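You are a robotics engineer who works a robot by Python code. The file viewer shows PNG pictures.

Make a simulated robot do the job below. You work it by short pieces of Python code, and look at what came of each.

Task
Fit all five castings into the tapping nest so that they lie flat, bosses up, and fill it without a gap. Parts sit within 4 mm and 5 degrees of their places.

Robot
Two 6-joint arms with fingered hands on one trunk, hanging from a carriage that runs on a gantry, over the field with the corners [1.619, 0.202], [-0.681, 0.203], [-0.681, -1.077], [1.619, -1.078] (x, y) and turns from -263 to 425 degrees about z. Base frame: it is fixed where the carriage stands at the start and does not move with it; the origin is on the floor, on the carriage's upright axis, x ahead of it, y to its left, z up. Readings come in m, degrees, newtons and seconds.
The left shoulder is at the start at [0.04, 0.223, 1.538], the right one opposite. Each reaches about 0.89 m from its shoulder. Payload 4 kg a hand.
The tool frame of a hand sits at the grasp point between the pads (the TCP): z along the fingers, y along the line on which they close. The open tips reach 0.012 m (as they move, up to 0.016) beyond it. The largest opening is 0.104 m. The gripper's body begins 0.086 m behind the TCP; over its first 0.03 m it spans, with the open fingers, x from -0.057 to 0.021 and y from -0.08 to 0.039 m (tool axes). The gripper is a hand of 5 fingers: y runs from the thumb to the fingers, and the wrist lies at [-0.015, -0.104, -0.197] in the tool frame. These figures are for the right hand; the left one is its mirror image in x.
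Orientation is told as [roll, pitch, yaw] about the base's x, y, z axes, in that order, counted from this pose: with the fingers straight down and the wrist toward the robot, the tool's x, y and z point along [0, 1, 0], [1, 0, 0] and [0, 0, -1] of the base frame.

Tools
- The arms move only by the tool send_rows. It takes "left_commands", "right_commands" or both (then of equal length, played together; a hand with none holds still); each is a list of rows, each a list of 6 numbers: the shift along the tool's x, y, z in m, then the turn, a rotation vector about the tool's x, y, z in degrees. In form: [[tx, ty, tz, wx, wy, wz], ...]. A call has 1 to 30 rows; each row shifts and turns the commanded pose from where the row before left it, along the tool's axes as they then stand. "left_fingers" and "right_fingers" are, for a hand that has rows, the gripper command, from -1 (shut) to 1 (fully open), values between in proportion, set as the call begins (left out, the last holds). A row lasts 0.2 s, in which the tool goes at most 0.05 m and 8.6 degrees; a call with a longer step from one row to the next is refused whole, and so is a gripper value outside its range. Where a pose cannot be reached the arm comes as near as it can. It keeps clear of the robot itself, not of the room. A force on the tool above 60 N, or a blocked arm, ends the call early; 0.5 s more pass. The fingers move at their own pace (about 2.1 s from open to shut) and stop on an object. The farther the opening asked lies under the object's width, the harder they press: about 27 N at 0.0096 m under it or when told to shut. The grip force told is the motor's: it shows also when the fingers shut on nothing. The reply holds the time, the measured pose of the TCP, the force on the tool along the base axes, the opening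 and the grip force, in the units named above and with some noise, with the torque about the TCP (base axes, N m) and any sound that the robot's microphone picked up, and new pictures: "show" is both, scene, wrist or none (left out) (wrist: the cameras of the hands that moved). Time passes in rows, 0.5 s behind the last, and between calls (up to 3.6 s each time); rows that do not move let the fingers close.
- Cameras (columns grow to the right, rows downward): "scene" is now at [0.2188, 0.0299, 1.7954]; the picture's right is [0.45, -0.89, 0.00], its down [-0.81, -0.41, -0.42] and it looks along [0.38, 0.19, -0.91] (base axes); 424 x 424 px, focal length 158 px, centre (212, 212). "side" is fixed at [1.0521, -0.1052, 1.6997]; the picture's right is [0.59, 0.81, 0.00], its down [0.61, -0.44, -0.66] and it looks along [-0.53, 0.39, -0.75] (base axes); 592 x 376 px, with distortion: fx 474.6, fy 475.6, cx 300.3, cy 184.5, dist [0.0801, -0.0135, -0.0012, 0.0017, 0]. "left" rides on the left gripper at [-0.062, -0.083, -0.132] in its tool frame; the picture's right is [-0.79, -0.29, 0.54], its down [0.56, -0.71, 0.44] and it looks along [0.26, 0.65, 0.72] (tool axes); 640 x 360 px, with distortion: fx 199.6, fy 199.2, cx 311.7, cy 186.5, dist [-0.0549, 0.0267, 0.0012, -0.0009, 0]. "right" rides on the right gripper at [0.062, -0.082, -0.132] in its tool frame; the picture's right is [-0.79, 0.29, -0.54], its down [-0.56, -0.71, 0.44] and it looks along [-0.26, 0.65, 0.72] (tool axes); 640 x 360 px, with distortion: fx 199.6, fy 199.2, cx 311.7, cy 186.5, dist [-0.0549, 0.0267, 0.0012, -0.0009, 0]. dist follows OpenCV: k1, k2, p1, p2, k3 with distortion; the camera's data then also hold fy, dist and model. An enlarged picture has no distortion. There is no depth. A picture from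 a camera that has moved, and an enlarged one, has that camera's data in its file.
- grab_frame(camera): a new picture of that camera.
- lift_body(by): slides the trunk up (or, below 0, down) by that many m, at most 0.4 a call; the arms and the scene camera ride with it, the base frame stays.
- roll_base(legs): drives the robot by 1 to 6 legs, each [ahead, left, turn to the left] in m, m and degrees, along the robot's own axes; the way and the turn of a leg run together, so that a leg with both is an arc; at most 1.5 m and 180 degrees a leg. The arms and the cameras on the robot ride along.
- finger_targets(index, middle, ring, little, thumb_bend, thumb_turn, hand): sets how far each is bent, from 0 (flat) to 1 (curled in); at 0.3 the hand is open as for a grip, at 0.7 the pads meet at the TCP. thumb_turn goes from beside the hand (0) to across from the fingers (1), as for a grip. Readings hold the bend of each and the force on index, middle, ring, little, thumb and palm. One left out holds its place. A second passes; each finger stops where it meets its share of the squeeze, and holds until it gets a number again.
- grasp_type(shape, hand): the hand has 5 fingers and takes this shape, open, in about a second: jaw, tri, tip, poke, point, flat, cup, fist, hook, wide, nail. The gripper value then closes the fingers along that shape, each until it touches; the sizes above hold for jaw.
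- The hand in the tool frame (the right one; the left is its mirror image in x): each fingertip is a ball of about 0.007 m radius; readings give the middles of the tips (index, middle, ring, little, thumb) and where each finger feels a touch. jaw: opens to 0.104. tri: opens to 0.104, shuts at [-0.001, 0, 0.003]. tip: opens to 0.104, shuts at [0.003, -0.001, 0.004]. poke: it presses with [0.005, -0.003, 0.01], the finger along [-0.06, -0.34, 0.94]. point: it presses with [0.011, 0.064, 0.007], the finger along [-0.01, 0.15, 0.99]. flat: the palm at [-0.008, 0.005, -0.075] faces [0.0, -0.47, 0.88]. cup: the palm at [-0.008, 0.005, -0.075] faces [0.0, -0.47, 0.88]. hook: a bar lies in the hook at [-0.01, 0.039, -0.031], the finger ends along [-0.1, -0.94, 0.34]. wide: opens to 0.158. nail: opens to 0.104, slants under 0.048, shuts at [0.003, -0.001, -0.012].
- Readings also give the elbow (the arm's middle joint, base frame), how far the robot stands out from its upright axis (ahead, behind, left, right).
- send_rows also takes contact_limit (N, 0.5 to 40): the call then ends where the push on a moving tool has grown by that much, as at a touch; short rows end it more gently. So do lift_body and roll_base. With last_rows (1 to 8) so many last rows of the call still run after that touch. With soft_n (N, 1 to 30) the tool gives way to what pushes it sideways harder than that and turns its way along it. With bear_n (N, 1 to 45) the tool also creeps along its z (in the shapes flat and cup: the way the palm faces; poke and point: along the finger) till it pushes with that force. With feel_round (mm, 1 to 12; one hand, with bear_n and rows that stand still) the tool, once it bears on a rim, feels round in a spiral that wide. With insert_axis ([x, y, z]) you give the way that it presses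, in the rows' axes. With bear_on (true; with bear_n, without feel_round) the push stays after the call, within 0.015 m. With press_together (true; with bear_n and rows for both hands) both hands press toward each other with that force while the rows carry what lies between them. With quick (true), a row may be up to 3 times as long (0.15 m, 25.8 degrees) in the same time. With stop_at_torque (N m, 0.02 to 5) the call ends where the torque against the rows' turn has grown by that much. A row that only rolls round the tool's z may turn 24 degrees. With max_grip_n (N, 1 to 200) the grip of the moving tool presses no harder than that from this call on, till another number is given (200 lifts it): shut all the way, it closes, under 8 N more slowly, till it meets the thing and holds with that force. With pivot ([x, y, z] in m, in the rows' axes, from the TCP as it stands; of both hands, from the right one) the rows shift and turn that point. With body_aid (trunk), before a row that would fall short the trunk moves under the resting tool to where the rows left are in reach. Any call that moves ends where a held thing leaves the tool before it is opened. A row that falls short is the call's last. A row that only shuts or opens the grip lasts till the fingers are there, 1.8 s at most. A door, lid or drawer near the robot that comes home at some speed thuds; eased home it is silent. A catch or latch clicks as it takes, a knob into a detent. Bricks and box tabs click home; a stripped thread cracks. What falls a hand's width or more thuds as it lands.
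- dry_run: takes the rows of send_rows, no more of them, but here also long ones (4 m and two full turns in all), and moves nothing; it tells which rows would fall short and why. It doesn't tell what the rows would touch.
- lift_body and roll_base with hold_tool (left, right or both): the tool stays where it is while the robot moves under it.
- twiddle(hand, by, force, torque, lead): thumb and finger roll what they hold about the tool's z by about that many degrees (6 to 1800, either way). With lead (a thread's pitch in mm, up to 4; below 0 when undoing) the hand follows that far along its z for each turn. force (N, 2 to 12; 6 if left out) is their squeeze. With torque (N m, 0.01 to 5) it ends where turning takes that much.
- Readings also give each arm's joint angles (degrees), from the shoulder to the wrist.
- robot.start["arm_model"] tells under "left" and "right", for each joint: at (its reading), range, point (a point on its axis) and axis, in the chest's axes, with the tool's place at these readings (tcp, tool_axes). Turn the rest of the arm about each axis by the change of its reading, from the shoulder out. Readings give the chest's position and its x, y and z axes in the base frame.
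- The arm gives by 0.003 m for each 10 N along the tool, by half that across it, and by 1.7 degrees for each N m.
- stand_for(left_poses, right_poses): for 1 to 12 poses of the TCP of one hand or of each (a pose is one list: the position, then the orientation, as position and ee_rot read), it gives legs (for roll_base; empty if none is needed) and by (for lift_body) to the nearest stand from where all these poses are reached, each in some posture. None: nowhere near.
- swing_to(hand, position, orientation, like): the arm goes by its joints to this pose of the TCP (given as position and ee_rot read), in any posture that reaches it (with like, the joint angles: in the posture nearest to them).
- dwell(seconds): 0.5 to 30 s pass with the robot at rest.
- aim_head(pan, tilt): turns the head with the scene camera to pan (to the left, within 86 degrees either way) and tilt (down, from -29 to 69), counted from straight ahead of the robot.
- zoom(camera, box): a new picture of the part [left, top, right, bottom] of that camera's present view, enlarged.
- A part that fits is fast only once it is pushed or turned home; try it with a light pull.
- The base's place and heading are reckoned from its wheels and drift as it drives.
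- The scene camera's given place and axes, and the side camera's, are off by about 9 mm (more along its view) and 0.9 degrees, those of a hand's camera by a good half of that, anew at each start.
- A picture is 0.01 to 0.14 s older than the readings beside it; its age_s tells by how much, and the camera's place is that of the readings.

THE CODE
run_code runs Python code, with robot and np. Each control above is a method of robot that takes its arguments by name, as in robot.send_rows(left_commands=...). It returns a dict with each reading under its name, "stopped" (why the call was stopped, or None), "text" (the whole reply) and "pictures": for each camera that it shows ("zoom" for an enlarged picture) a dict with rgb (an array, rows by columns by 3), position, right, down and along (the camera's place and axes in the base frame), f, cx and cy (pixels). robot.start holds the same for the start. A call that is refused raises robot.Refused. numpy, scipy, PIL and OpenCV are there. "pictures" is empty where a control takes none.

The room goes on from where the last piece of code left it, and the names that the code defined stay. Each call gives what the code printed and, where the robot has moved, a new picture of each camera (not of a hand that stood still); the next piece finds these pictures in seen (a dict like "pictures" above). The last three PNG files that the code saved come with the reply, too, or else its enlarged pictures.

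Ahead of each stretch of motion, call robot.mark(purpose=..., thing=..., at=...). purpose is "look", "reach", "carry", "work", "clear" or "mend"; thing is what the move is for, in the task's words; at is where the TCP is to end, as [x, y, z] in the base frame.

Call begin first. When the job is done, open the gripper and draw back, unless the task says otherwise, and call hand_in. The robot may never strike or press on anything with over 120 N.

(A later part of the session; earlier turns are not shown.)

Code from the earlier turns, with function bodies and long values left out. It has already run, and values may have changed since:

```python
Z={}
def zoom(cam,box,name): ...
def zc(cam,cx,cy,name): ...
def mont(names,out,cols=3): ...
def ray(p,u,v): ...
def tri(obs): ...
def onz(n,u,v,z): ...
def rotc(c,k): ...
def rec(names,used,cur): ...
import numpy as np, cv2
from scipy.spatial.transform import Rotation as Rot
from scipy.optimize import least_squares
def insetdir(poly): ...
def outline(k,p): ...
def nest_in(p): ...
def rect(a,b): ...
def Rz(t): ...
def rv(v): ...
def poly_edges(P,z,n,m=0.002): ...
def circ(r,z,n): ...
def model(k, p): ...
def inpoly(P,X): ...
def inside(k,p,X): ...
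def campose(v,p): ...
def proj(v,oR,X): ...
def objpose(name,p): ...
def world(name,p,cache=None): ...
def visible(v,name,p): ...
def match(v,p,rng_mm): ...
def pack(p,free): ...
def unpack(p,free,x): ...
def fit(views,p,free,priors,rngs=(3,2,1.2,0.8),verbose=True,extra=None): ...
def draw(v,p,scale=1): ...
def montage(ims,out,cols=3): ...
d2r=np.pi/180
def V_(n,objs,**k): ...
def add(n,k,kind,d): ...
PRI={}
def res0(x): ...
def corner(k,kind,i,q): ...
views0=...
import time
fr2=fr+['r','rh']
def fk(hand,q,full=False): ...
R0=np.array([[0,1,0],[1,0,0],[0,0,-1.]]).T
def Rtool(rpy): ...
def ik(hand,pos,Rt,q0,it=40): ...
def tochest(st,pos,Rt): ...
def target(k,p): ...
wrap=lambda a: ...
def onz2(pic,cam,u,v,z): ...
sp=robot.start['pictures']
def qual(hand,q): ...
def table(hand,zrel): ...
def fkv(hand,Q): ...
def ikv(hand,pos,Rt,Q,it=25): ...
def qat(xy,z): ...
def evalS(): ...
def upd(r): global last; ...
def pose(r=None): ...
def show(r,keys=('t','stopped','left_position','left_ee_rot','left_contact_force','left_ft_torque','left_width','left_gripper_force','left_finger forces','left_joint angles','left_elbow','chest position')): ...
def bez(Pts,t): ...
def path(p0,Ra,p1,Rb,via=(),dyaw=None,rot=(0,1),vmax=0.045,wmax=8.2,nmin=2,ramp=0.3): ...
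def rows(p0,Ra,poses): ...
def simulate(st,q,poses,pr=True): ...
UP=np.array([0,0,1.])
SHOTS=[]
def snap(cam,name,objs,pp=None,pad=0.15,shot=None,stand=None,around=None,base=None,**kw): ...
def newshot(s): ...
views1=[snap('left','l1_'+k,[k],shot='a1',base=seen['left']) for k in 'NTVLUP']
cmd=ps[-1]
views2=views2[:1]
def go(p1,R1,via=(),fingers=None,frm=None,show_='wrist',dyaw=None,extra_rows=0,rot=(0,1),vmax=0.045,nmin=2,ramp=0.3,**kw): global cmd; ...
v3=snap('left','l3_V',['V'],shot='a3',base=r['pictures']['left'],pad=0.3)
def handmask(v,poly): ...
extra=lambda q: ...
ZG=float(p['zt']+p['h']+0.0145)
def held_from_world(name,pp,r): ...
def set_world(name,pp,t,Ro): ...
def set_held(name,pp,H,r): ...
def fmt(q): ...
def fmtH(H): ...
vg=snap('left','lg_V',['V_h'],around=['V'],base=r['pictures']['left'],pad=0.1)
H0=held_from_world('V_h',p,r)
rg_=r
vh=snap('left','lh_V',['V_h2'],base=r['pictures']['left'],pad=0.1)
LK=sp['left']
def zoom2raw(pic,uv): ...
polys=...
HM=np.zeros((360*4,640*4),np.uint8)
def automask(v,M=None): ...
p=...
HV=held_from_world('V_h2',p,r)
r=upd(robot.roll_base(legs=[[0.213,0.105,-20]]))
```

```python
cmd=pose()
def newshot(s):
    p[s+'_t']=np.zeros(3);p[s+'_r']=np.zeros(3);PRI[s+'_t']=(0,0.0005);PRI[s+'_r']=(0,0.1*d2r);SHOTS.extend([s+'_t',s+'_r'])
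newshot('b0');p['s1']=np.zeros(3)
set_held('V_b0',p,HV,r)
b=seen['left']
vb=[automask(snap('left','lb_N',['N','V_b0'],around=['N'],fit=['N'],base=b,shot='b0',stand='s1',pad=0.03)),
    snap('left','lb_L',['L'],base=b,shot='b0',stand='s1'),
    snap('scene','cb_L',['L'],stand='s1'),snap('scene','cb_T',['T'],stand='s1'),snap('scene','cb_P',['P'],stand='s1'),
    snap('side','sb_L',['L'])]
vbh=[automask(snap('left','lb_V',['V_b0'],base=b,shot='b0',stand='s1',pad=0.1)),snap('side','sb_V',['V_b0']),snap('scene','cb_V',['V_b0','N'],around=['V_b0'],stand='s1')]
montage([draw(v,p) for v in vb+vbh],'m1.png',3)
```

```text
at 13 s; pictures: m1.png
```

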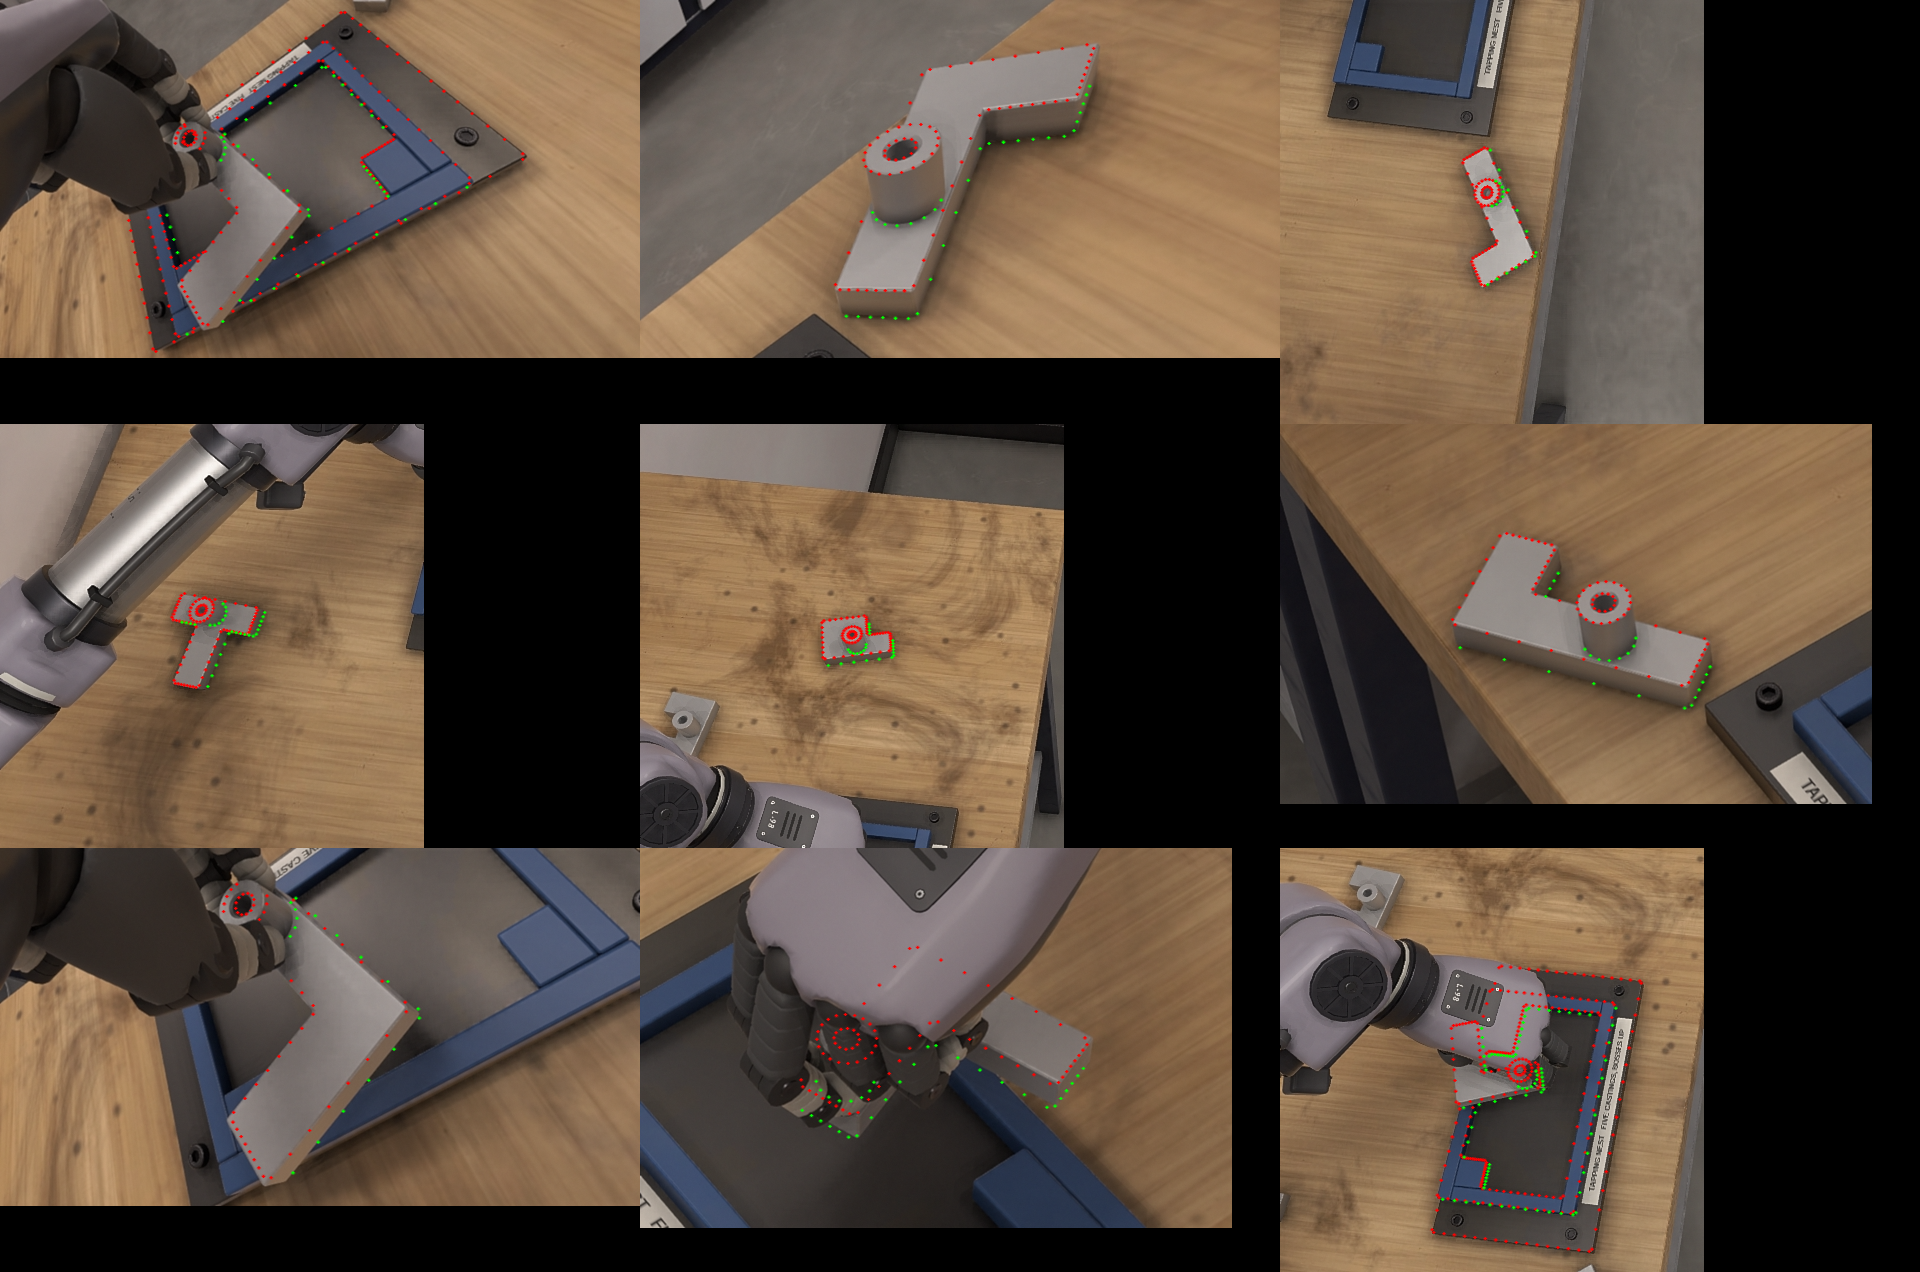

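```python
newshot('c0');newshot('c1')
for v in views0:
    if v['cam']=='scene': v['shot']='c0'
for v in vb:
    if v['cam']=='scene': v['shot']='c1'
for s in ('c0','c1'): PRI[s+'_r']=(0,0.03*d2r)
p,SD=fit([vbh[0]],p,['V_b0'],{'V_b0':(p['V_b0'].copy(),np.array([.002,.002,.002,.03,.02,.02]))},rngs=(2,1.2,0.8));print(fmtH(held_from_world('V_b0',p,r)))
PRI['s1']=(0,np.array([.005,.005,.01]))
p,SD=fit(vb[:5],p,['s1'],PRI,rngs=(3,2,1.2),verbose=False);print(p['s1'])
VW=views0+views1+views2+[v3]+vb
p,SD=fit(VW,p,fr2+SHOTS+['s1'],PRI,rngs=(1.2,0.8),extra=extra,verbose=False)
for k in fr2+['s1','b0_t','b0_r']: print(k,np.round(p[k],4),np.round(SD[k],4))
```

```text
lb_V: V_b0 n=69 med=0.18; 
in tool [-0.1  1.6 28.8] mm, yaw 21.86, up [0.57 1.52]
[ 0.0005 -0.0002  0.0001]
py -0.0096 0.0001
c 0.024 0.0001
g 0.0007 0.0
h 0.0139 0.0002
hb 0.022 0.0001
zt 0.8608 0.0007
tp 0.0123 0.0003
hw 0.0097 0.0001
w 0.0115 0.0001
e 0.0005 0.0001
pa 0.1237 0.0004
pb 0.0701 0.0002
P [0.9089 0.3138 0.2581] [0.0019 0.0017 0.0044]
U [ 0.7952  0.4571 -0.1174] [0.0016 0.0015 0.0041]
T [ 0.5038  0.4901 -0.064 ] [0.0009 0.0008 0.0033]
V [ 0.3114  0.311  -0.8763] [0.0007 0.0007 0.0032]
L [0.4515 0.1651 0.6228] [0.001  0.0011 0.0032]
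N [0.6197 0.2581 0.0014] [0.0012 0.0012 0.0025]
side_t [-0.0034 -0.0032 -0.0072] [0.0025 0.0012 0.0034]
side_r [ 0.0122 -0.0102  0.0012] [0.0008 0.0017 0.0019]
scene_t [0.0044 0.0094 0.0118] [0.0017 0.0016 0.0025]
scene_r [0.0041 0.007  0.0093] [0.0013 0.0017 0.0023]
left_t [-0.0007  0.0005 -0.0032] [0.0007 0.0007 0.0007]
left_r [-0.0042  0.003  -0.004 ] [0.0018 0.0017 0.0021]
right_t [ 0.0006 -0.0053 -0.0088] [0.0014 0.0012 0.0009]
right_r [-0.0063 -0.0044  0.0017] [0.0016 0.0024 0.0023]
r 0.0098 0.0
rh 0.0042 0.0001
s1 [0.0007 0.0001 0.0001] [0.0012 0.0011 0.0009]
b0_t [-0.     -0.      0.0001] [0.0005 0.0005 0.0004]
b0_r [-0.0008  0.     -0.0004] [0.0015 0.0014 0.0013]
at 13 s; pictures: none, as the robot has not moved
```

```python
d=p['s1'].copy()
for k in 'PUTVLN': p[k]=p[k]-np.array([d[0],d[1],0])
o,Rc=campose(views0[0],p);p['side_t']=p['side_t']-Rc.T@np.array([d[0],d[1],0])
p['s0']=np.array([-d[0],-d[1],0]);PRI['s0']=(0,np.array([.005,.005,.01]))
for v in views0+views1+views2+[v3]: v['stand']='s0'
for v in vb+vbh: v['stand']=None
p['V_b0'][:2]-=0
def tool_for(H,xyyaw,zb):
    Rp=Rz(xyyaw[2]);R=Rp@H[1].T;return np.array([xyyaw[0],xyyaw[1],zb])-R@H[0],R
def levelH(H,frac=0.0):
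    Ro=R0@H[1];yaw=np.arctan2(Ro[1,0],Ro[0,0]);w=Rot.from_matrix(Ro@Rz(-yaw)).as_rotvec()
    return H[0],R0.T@rv(w*frac)@Rz(yaw)
HV=held_from_world('V_b0',p,r)
tg=target('V',p);x1,R1=tool_for(levelH(HV,0.6),tg,0.890);print(tg,x1,Rot.from_matrix(R1@R0.T).as_euler('xyz',degrees=True))
x,R=cmd;ps=path(x,R,x1,R1,via=[x1+0.03*UP],dyaw=160,rot=(0,0.95))
print(robot.dry_run(left_commands=rows(x,R,ps))['text']);simulate((0.228,0.064,-19.8,1.488),np.array(r['left_joint angles']),ps);print(len(ps))
```

```text
[0.6909 0.2701 1.5722] [0.6903 0.2682 0.9188] [ 0.3423 -0.9096 68.2231]
every row is in reach
left fingertips at the last pose, as now bent (base frame): [[0.703, 0.278, 0.915], [0.685, 0.279, 0.915], [0.664, 0.271, 0.985], [0.648, 0.275, 0.99], [0.686, 0.255, 0.916]]
sigma 0.087 margin 18 maxy 0.467 maxstep 9 [ -5.  -5.   0.  88. -43. -84.  93.] elbow [0.33 0.23 1.14]
22
at 13 s; pictures: scene, side
```

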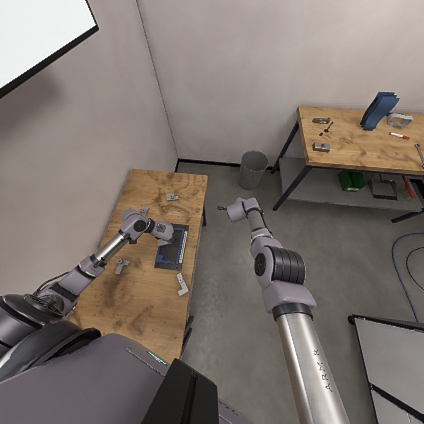

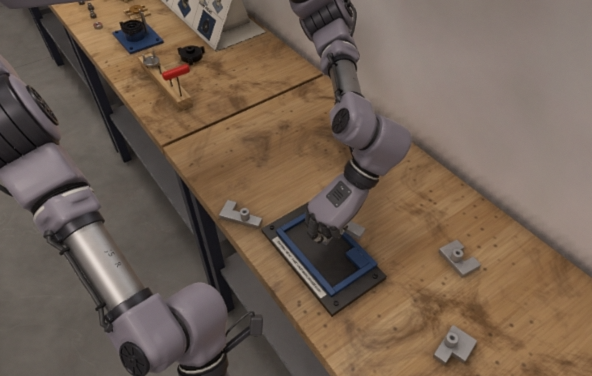

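```python
r=go(x1,R1,via=[x1+0.03*UP],dyaw=160,rot=(0,0.95),extra_rows=1);print(r['left_fingertips'])
def look(k,H,r,tag,others=(),pad=0.35):
    n=k+'_'+tag;newshot(tag);set_held(n,p,H,r);b=r['pictures']['left'];ob=[n,'N',*others]
    vs=[automask(snap('left','l'+tag+'_a',ob,around=[n],base=b,shot=tag,pad=pad*0.5)),
        automask(snap('left','l'+tag+'_b',ob,around=['N'],base=b,shot=tag,pad=0.02,w=0.7)),
        snap('side','s'+tag,ob,around=[n],pad=pad),snap('scene','c'+tag,ob,around=[n])]
    return n,vs
n,vs=look('V',HV,r,'v1')
montage([draw(v,p,1.5) for v in vs],'m1.png',2)
```

```text
t 17.4; stopped None; left_position [0.6906, 0.2685, 0.9182]; left_ee_rot [0.4, -1.4, 68.1]; left_contact_force [-0.1, -0.1, -1.5]; left_ft_torque [0.04, 0.0, 0.01]; left_width 0.0079; left_gripper_force 27.1; left_finger forces [14.9, 12.0, 0.1, 0.1, 24.1, 0.0]; left_joint angles [-5.0, -4.7, 0.0, 87.8, -43.2, -83.5, 92.8]; left_elbow [0.3309, 0.2356, 1.1433]; chest position [0.2282, 0.0641, 1.4884]; 
  rows 23 meas-cmd mm [ 0.3  0.3 -0.6] deg [ 0.48 -0.13 -0.12]
[[-0.0073, 0.014, 0.004], [0.0099, 0.009, 0.0042], [0.0269, -0.0048, -0.0661], [0.0434, -0.0067, -0.0697], [0.0003, -0.0138, 0.003]]
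at 17 s; pictures: scene, left, side, m1.png
```

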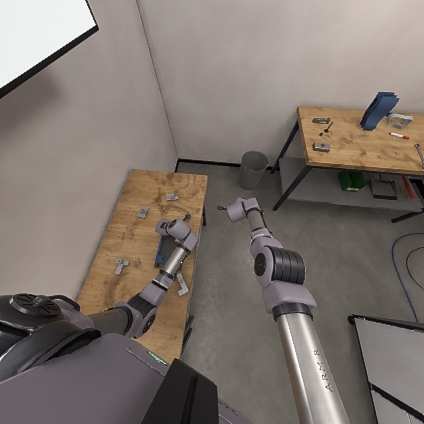

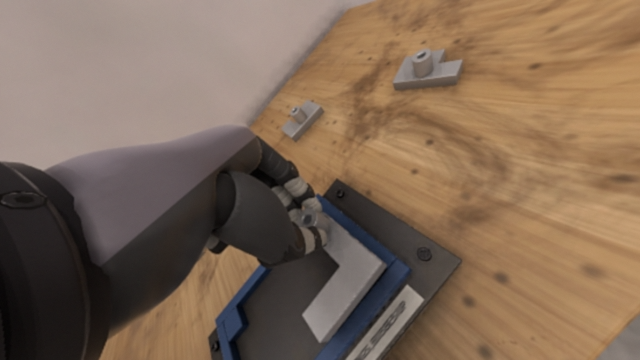

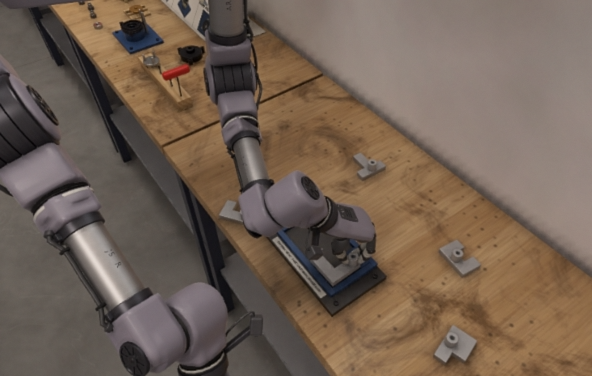

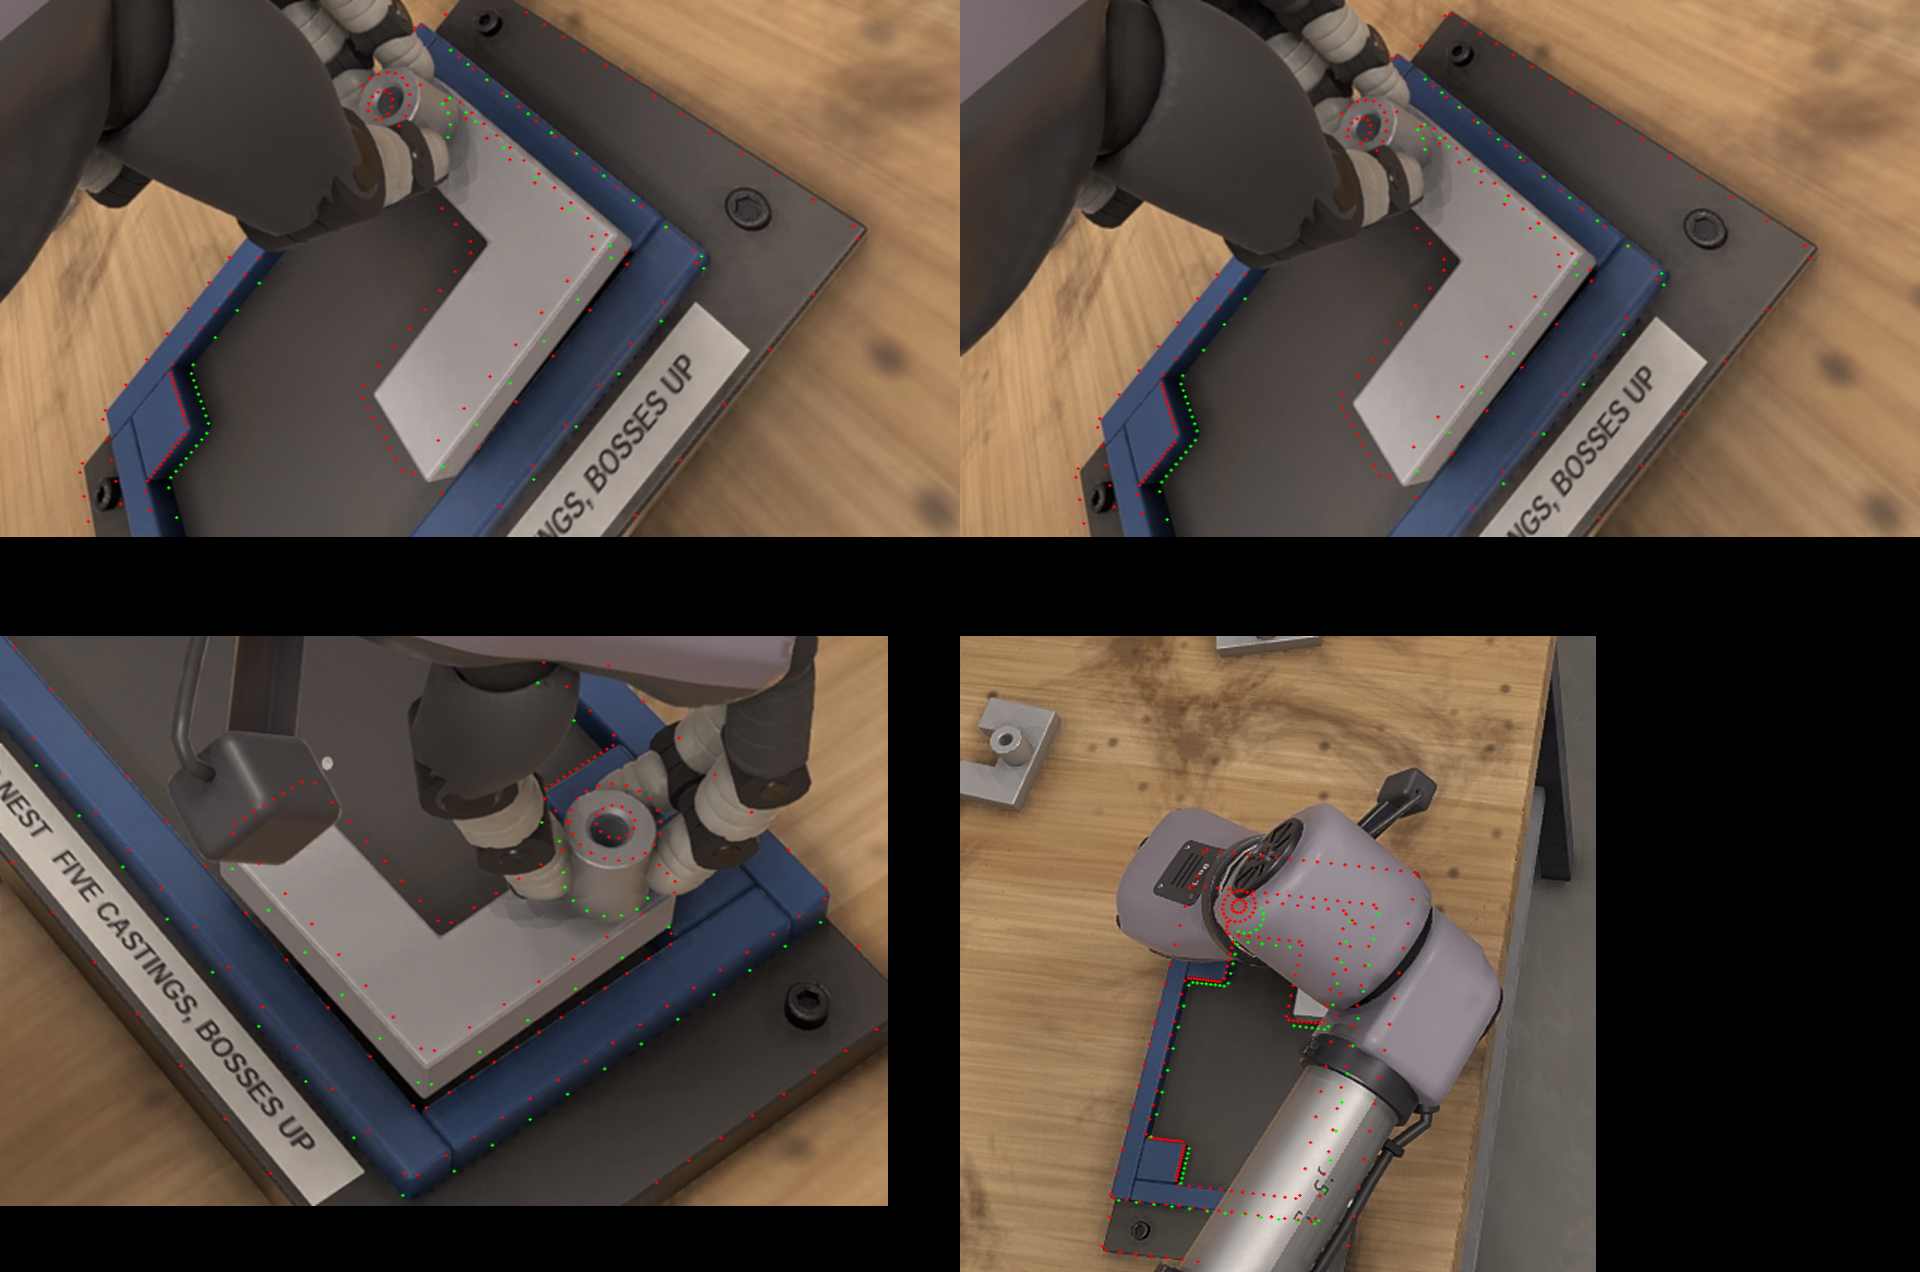

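```python
def pmask(v,polys,sc=1.5,off=(0,0)):
    H,W=v['pic']['rgb'].shape[:2];m=np.zeros((H,W),np.uint8)
    for P in polys: cv2.fillPoly(m,[np.round((np.array(P,float)-off)/sc).astype(np.int32)],1)
    v['mask']=m;return v
def ptfit(n,obs,prior=np.array([.004,.004,.004,.1,.1,.1])):
    q0=p[n].copy()
    def res(x):
        q=dict(p);q[n]=x;rr=[(x-q0)/prior]
        for v,kind,i,uv in obs:
            t,Ro=objpose(n,q);X=[0,0,q['h']+q['hb']] if kind=='boss' else [*outline(n[0],q)[i],q['h'] if kind=='top' else 0]
            rr.append((proj(v,campose(v,q),(Ro@X+t)[None])[0]-uv)/1.5)
        return np.concatenate(rr)
    s=least_squares(res,q0,x_scale=1e-3);p[n]=s.x;print('ptfit',fmt(s.x),'rms',np.sqrt(np.mean(s.fun[6:]**2)).round(2))
pmask(vs[2],[[(160,636),(830,636),(820,800),(760,865),(690,900),(650,895),(660,830),(640,790),(590,785),(565,820),(575,890),(540,905),(490,880),(410,815),(345,815),(290,870),(215,868),(160,780)]],off=(0,636))
A=lambda u,v,oy=0,ox=0:np.array([u-ox,v-oy])/1.5
ptfit(n,[(vs[0],'top',0,A(618,232)),(vs[0],'top',4,A(374,395)),(vs[0],'top',3,A(487,242)),(vs[0],'boss',0,A(391,101)),
 (vs[2],'top',0,A(427,1066,636)),(vs[2],'top',3,A(441,936,636)),(vs[2],'boss',0,A(611,827,636)),(vs[2],'top',1,A(675,893,636))])
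vx=[snap('left','lv1_P',['P'],base=r['pictures']['left'],shot='v1'),snap('left','lv1_U',['U'],base=r['pictures']['left'],shot='v1')]
def solve(n,vs,tag,rngs=(2,1.2,0.8,0.6),more=()):
    global p
    pr=dict(PRI);pr[n]=(p[n].copy(),np.array([.004,.004,.004,.1,.1,.1]))
    p,SD=fit(vs,p,[n,tag+'_t',tag+'_r',*more],pr,rngs=rngs)
    print(n,fmt(p[n]),'| sd',fmt(SD[n]));print('shot',(p[tag+'_t']*1000).round(2),(p[tag+'_r']/d2r).round(2))
    tg=target(n[0],p);print('off target mm',((p[n][:2]-tg[:2])*1000).round(2),'yaw',round(wrap((p[n][3]-tg[2])/d2r),2))
solve(n,vs[:3]+vx,'v1')
print(fmtH(held_from_world(n,p,r)))
montage([draw(v,p,1.5) for v in [vs[0],vs[2]]+vx],'m1.png',2)
```

```text
ptfit xyz [694.4 266.8 892.6] mm yaw 91.56 tilt [-1.05 -1.26] rms 1.01
lv1_a: V_v1 n=68 med=0.12; N n=133 med=0.21; 
lv1_b: V_v1 n=66 med=0.16; N n=138 med=0.18; 
sv1: V_v1 n=65 med=0.13; N n=86 med=0.17; 
lv1_P: P n=94 med=0.16; 
lv1_U: U n=100 med=0.19; 
V_v1 xyz [693.  268.4 891.9] mm yaw 91.10 tilt [1.71 0.31] | sd xyz [0.4 0.4 0.6] mm yaw 0.34 tilt [0.69 0.52]
shot [-1.09  0.27  0.14] [-0.07  0.11 -0.06]
off target mm [ 2.03 -1.72] yaw 1.02
in tool [-2.4  0.1 26.3] mm, yaw 22.99, up [-0.52 -0.07]
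at 17 s; pictures: m1.png
```

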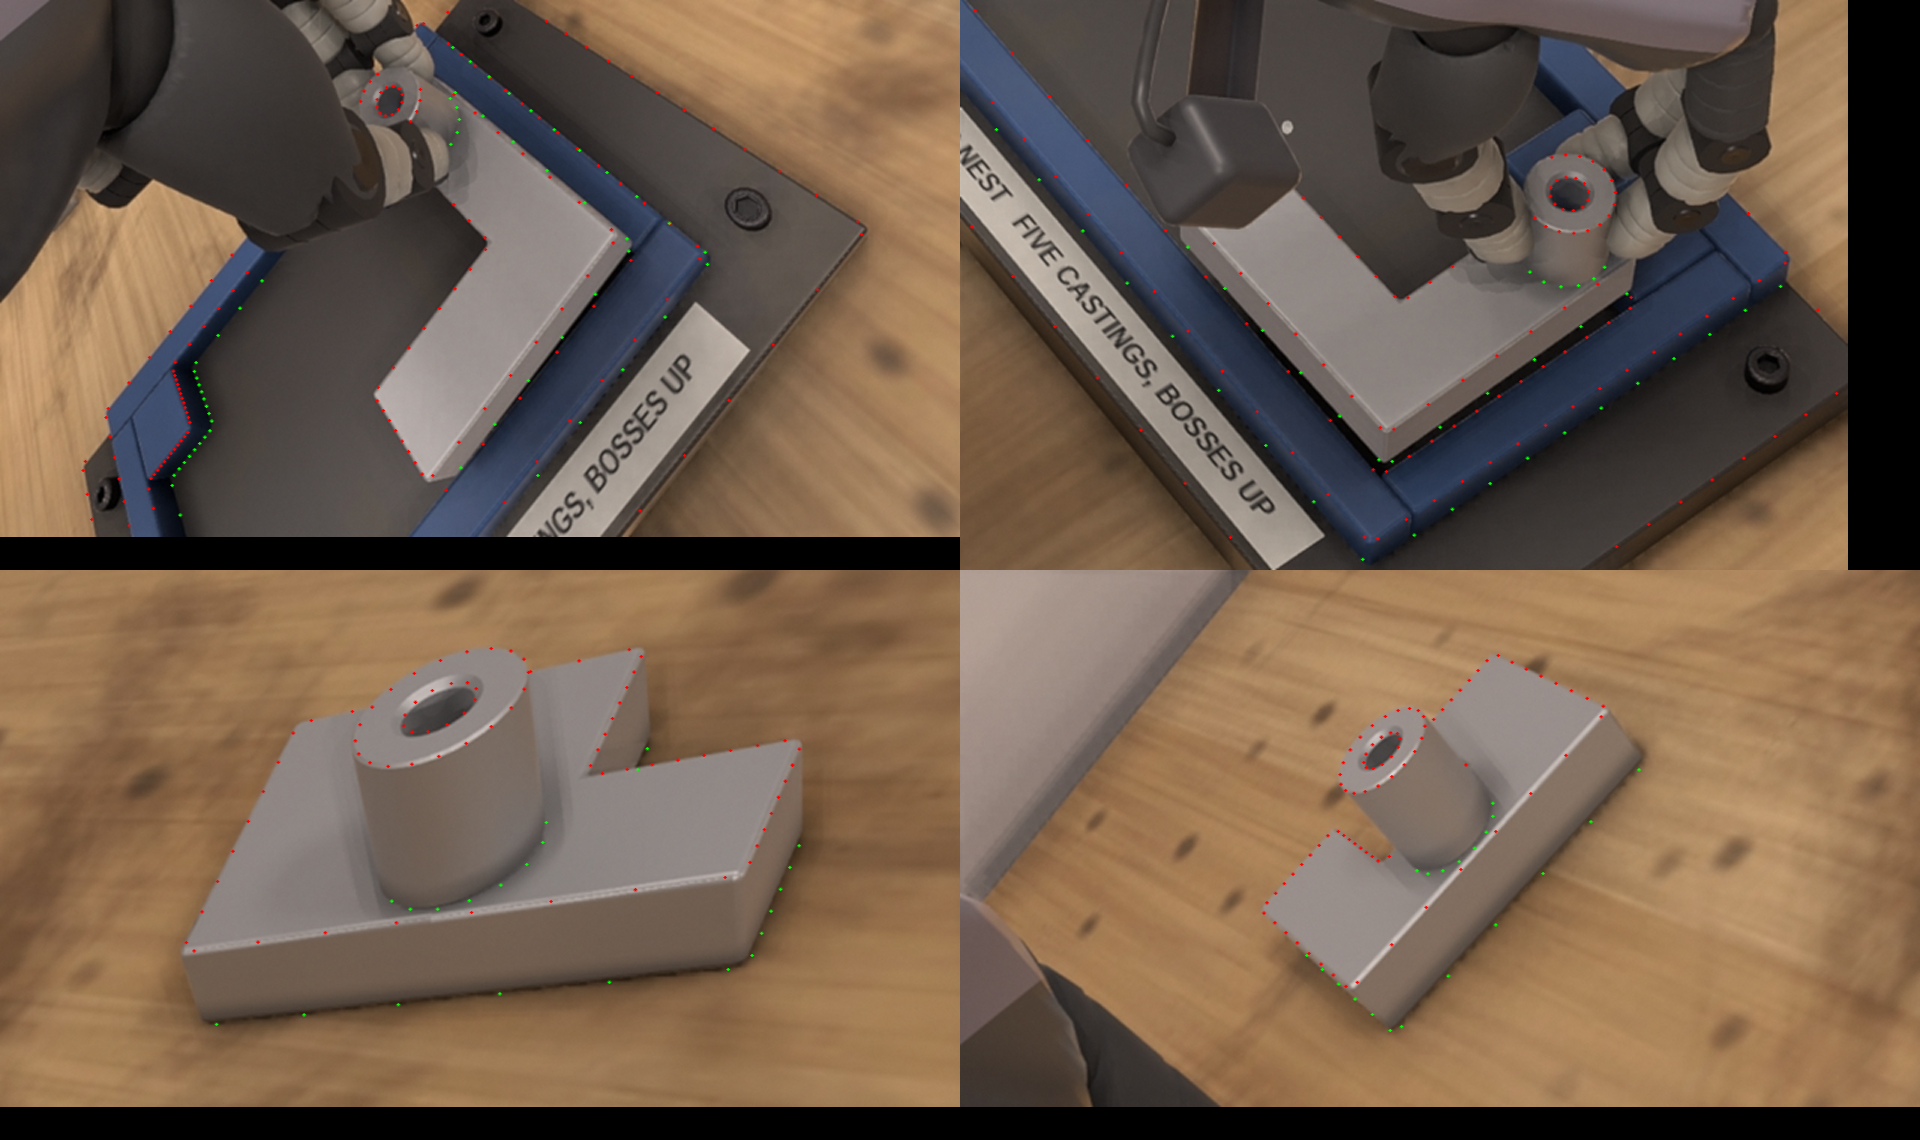

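```python
vc=vs[3];vc['shot']='c1'
H_,W_=vc['pic']['rgb'].shape[:2];m=np.ones((H_,W_),np.uint8)
cv2.fillPoly(m,[np.round((np.array([(1130,970),(1235,965),(1292,992),(1325,1012),(1300,1045),(1300,1075),(1195,1255),(1090,1260)],float)-[960,636])/1.5).astype(np.int32)],0);vc['mask']=m
newshot('c2');PRI['c2_r']=(0,0.03*d2r);vc['shot']='c2'
VW=views0+views1+views2+[v3]+vb+[vs[0],vs[2],vc]+vx
p,SD=fit([vc],p,['c2_t'],PRI,rngs=(2,1.2),verbose=False)
pr=dict(PRI);pr[n]=(p[n].copy(),np.array([.004,.004,.004,.1,.1,.1]))
t0=time.time()
p,SD=fit(VW,p,fr2+SHOTS+['s0',n],pr,rngs=(1.0,0.7),extra=extra,verbose=False);print(time.time()-t0)
for k in fr2+['s0','v1_t','v1_r','b0_t','b0_r']: print(k,np.round(p[k],4),np.round(SD[k],4))
solve(n,vs+vx,'v1',rngs=(0.8,0.6))
print(fmtH(held_from_world(n,p,r)))
montage([draw(v,p,2) for v in [vc]],'m1.png',1)
```

```text
93.56128215789795
py -0.0096 0.0001
c 0.024 0.0001
g 0.0006 0.0
h 0.0138 0.0002
hb 0.022 0.0001
zt 0.8609 0.0007
tp 0.0122 0.0002
hw 0.0097 0.0001
w 0.0115 0.0001
e 0.0005 0.0001
pa 0.1237 0.0003
pb 0.0701 0.0002
P [0.909  0.314  0.2578] [0.0007 0.0007 0.0039]
U [ 0.7952  0.4572 -0.117 ] [0.0007 0.0007 0.0038]
T [ 0.5036  0.49   -0.063 ] [0.0007 0.0007 0.0032]
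V [ 0.3113  0.3107 -0.8754] [0.0009 0.0009 0.0031]
L [0.4516 0.1648 0.6238] [0.0007 0.0007 0.0031]
N [0.6197 0.258  0.0025] [0.0004 0.0004 0.0024]
side_t [-0.0029 -0.0032 -0.0076] [0.0015 0.001  0.0023]
side_r [ 0.0122 -0.0108  0.0006] [0.0007 0.0017 0.0018]
scene_t [0.0049 0.0092 0.012 ] [0.0014 0.0014 0.0022]
scene_r [0.0045 0.0063 0.0088] [0.0012 0.0016 0.0022]
left_t [-0.0012  0.0006 -0.0031] [0.0005 0.0005 0.0007]
left_r [-0.0052  0.0031 -0.004 ] [0.0015 0.0015 0.0018]
right_t [ 0.0005 -0.006  -0.0086] [0.0011 0.001  0.0008]
right_r [-0.006  -0.005   0.0013] [0.0015 0.0023 0.0022]
r 0.0098 0.0
rh 0.0042 0.0001
s0 [-0.0005 -0.0006  0.0001] [0.001  0.0009 0.0009]
v1_t [-0.0001  0.      0.0001] [0.0005 0.0005 0.0003]
v1_r [-0.0008  0.0009 -0.001 ] [0.0012 0.0011 0.0011]
b0_t [ 0.0001 -0.      0.0001] [0.0004 0.0004 0.0003]
b0_r [-0.001   0.0001  0.0003] [0.0015 0.0013 0.0012]
lv1_a: V_v1 n=67 med=0.16; N n=137 med=0.20; 
lv1_b: V_v1 n=66 med=0.13; N n=141 med=0.19; 
sv1: V_v1 n=65 med=0.13; N n=86 med=0.17; 
cv1: V_v1 n=13 med=0.28; N n=115 med=0.19; 
lv1_P: P n=97 med=0.15; 
lv1_U: U n=100 med=0.17; 
V_v1 xyz [693.3 268.5 891.7] mm yaw 91.47 tilt [1.52 0.69] | sd xyz [0.4 0.3 0.6] mm yaw 0.33 tilt [0.7  0.52]
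shot [-0.19  0.04  0.08] [-0.04  0.05 -0.06]
off target mm [ 1.71 -1.66] yaw 1.33
in tool [-2.7  0.4 26.5] mm, yaw 23.35, up [-0.8   0.24]
at 17 s; pictures: m1.png
```

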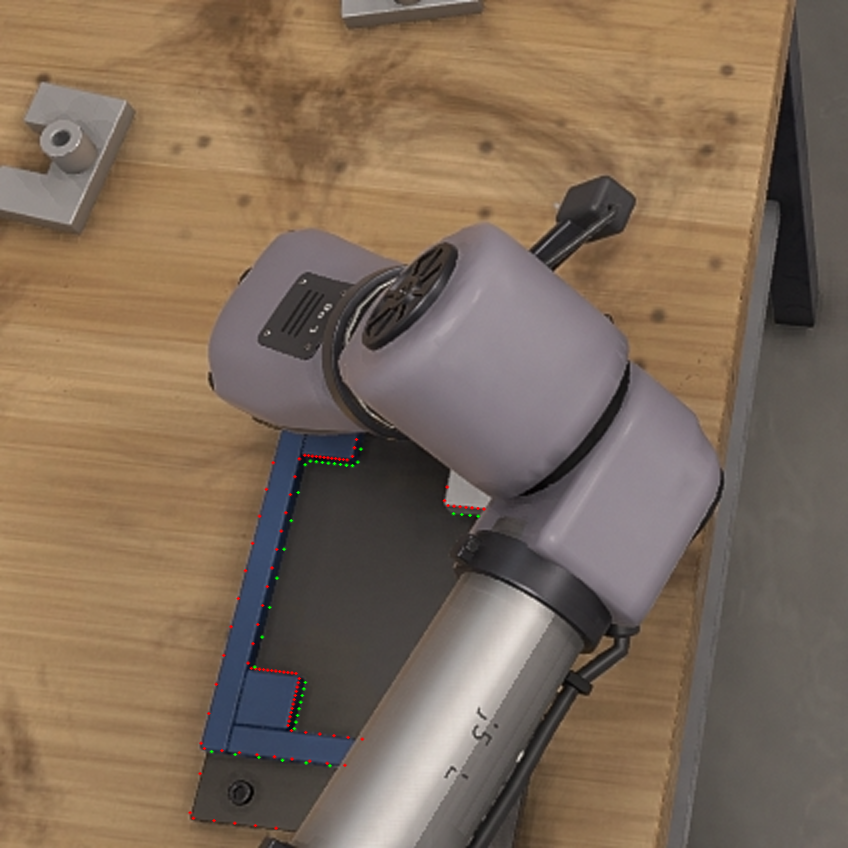

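```python
def rewarp(pic,ref,sc=1.5):
    H,W=ref['rgb'].shape[:2];uv=np.stack(np.meshgrid(np.arange(int(W*sc)),np.arange(int(H*sc))),-1).astype(np.float32)
    x=((uv[...,0]+.5)/sc-ref['cx'])/ref['f']*pic['f']+pic['cx']-.5;y=((uv[...,1]+.5)/sc-ref['cy'])/ref['f']*pic['f']+pic['cy']-.5
    return cv2.remap(pic['rgb'],x.astype(np.float32),y.astype(np.float32),cv2.INTER_CUBIC)
ref=Z['lb_V'];a=rewarp(ref,ref);b=rewarp(Z['lv1_a'],ref);c=rewarp(Z['lh_V'],ref);e=rewarp(Z['lg_V'],ref)
g_=lambda i:cv2.cvtColor(i,cv2.COLOR_RGB2GRAY)
montage([np.dstack([g_(a),g_(b),g_(b)]),np.dstack([g_(a),g_(c),g_(c)]),np.dstack([g_(e),g_(b),g_(b)]),b],'m1.png',2)
print(r['left_touch'])
```

```text
[[-0.0045, 0.0096, 0.005], [0.0075, 0.0056, 0.0063], None, None, [-0.0004, -0.008, 0.0041]]
at 17 s; pictures: m1.png
```

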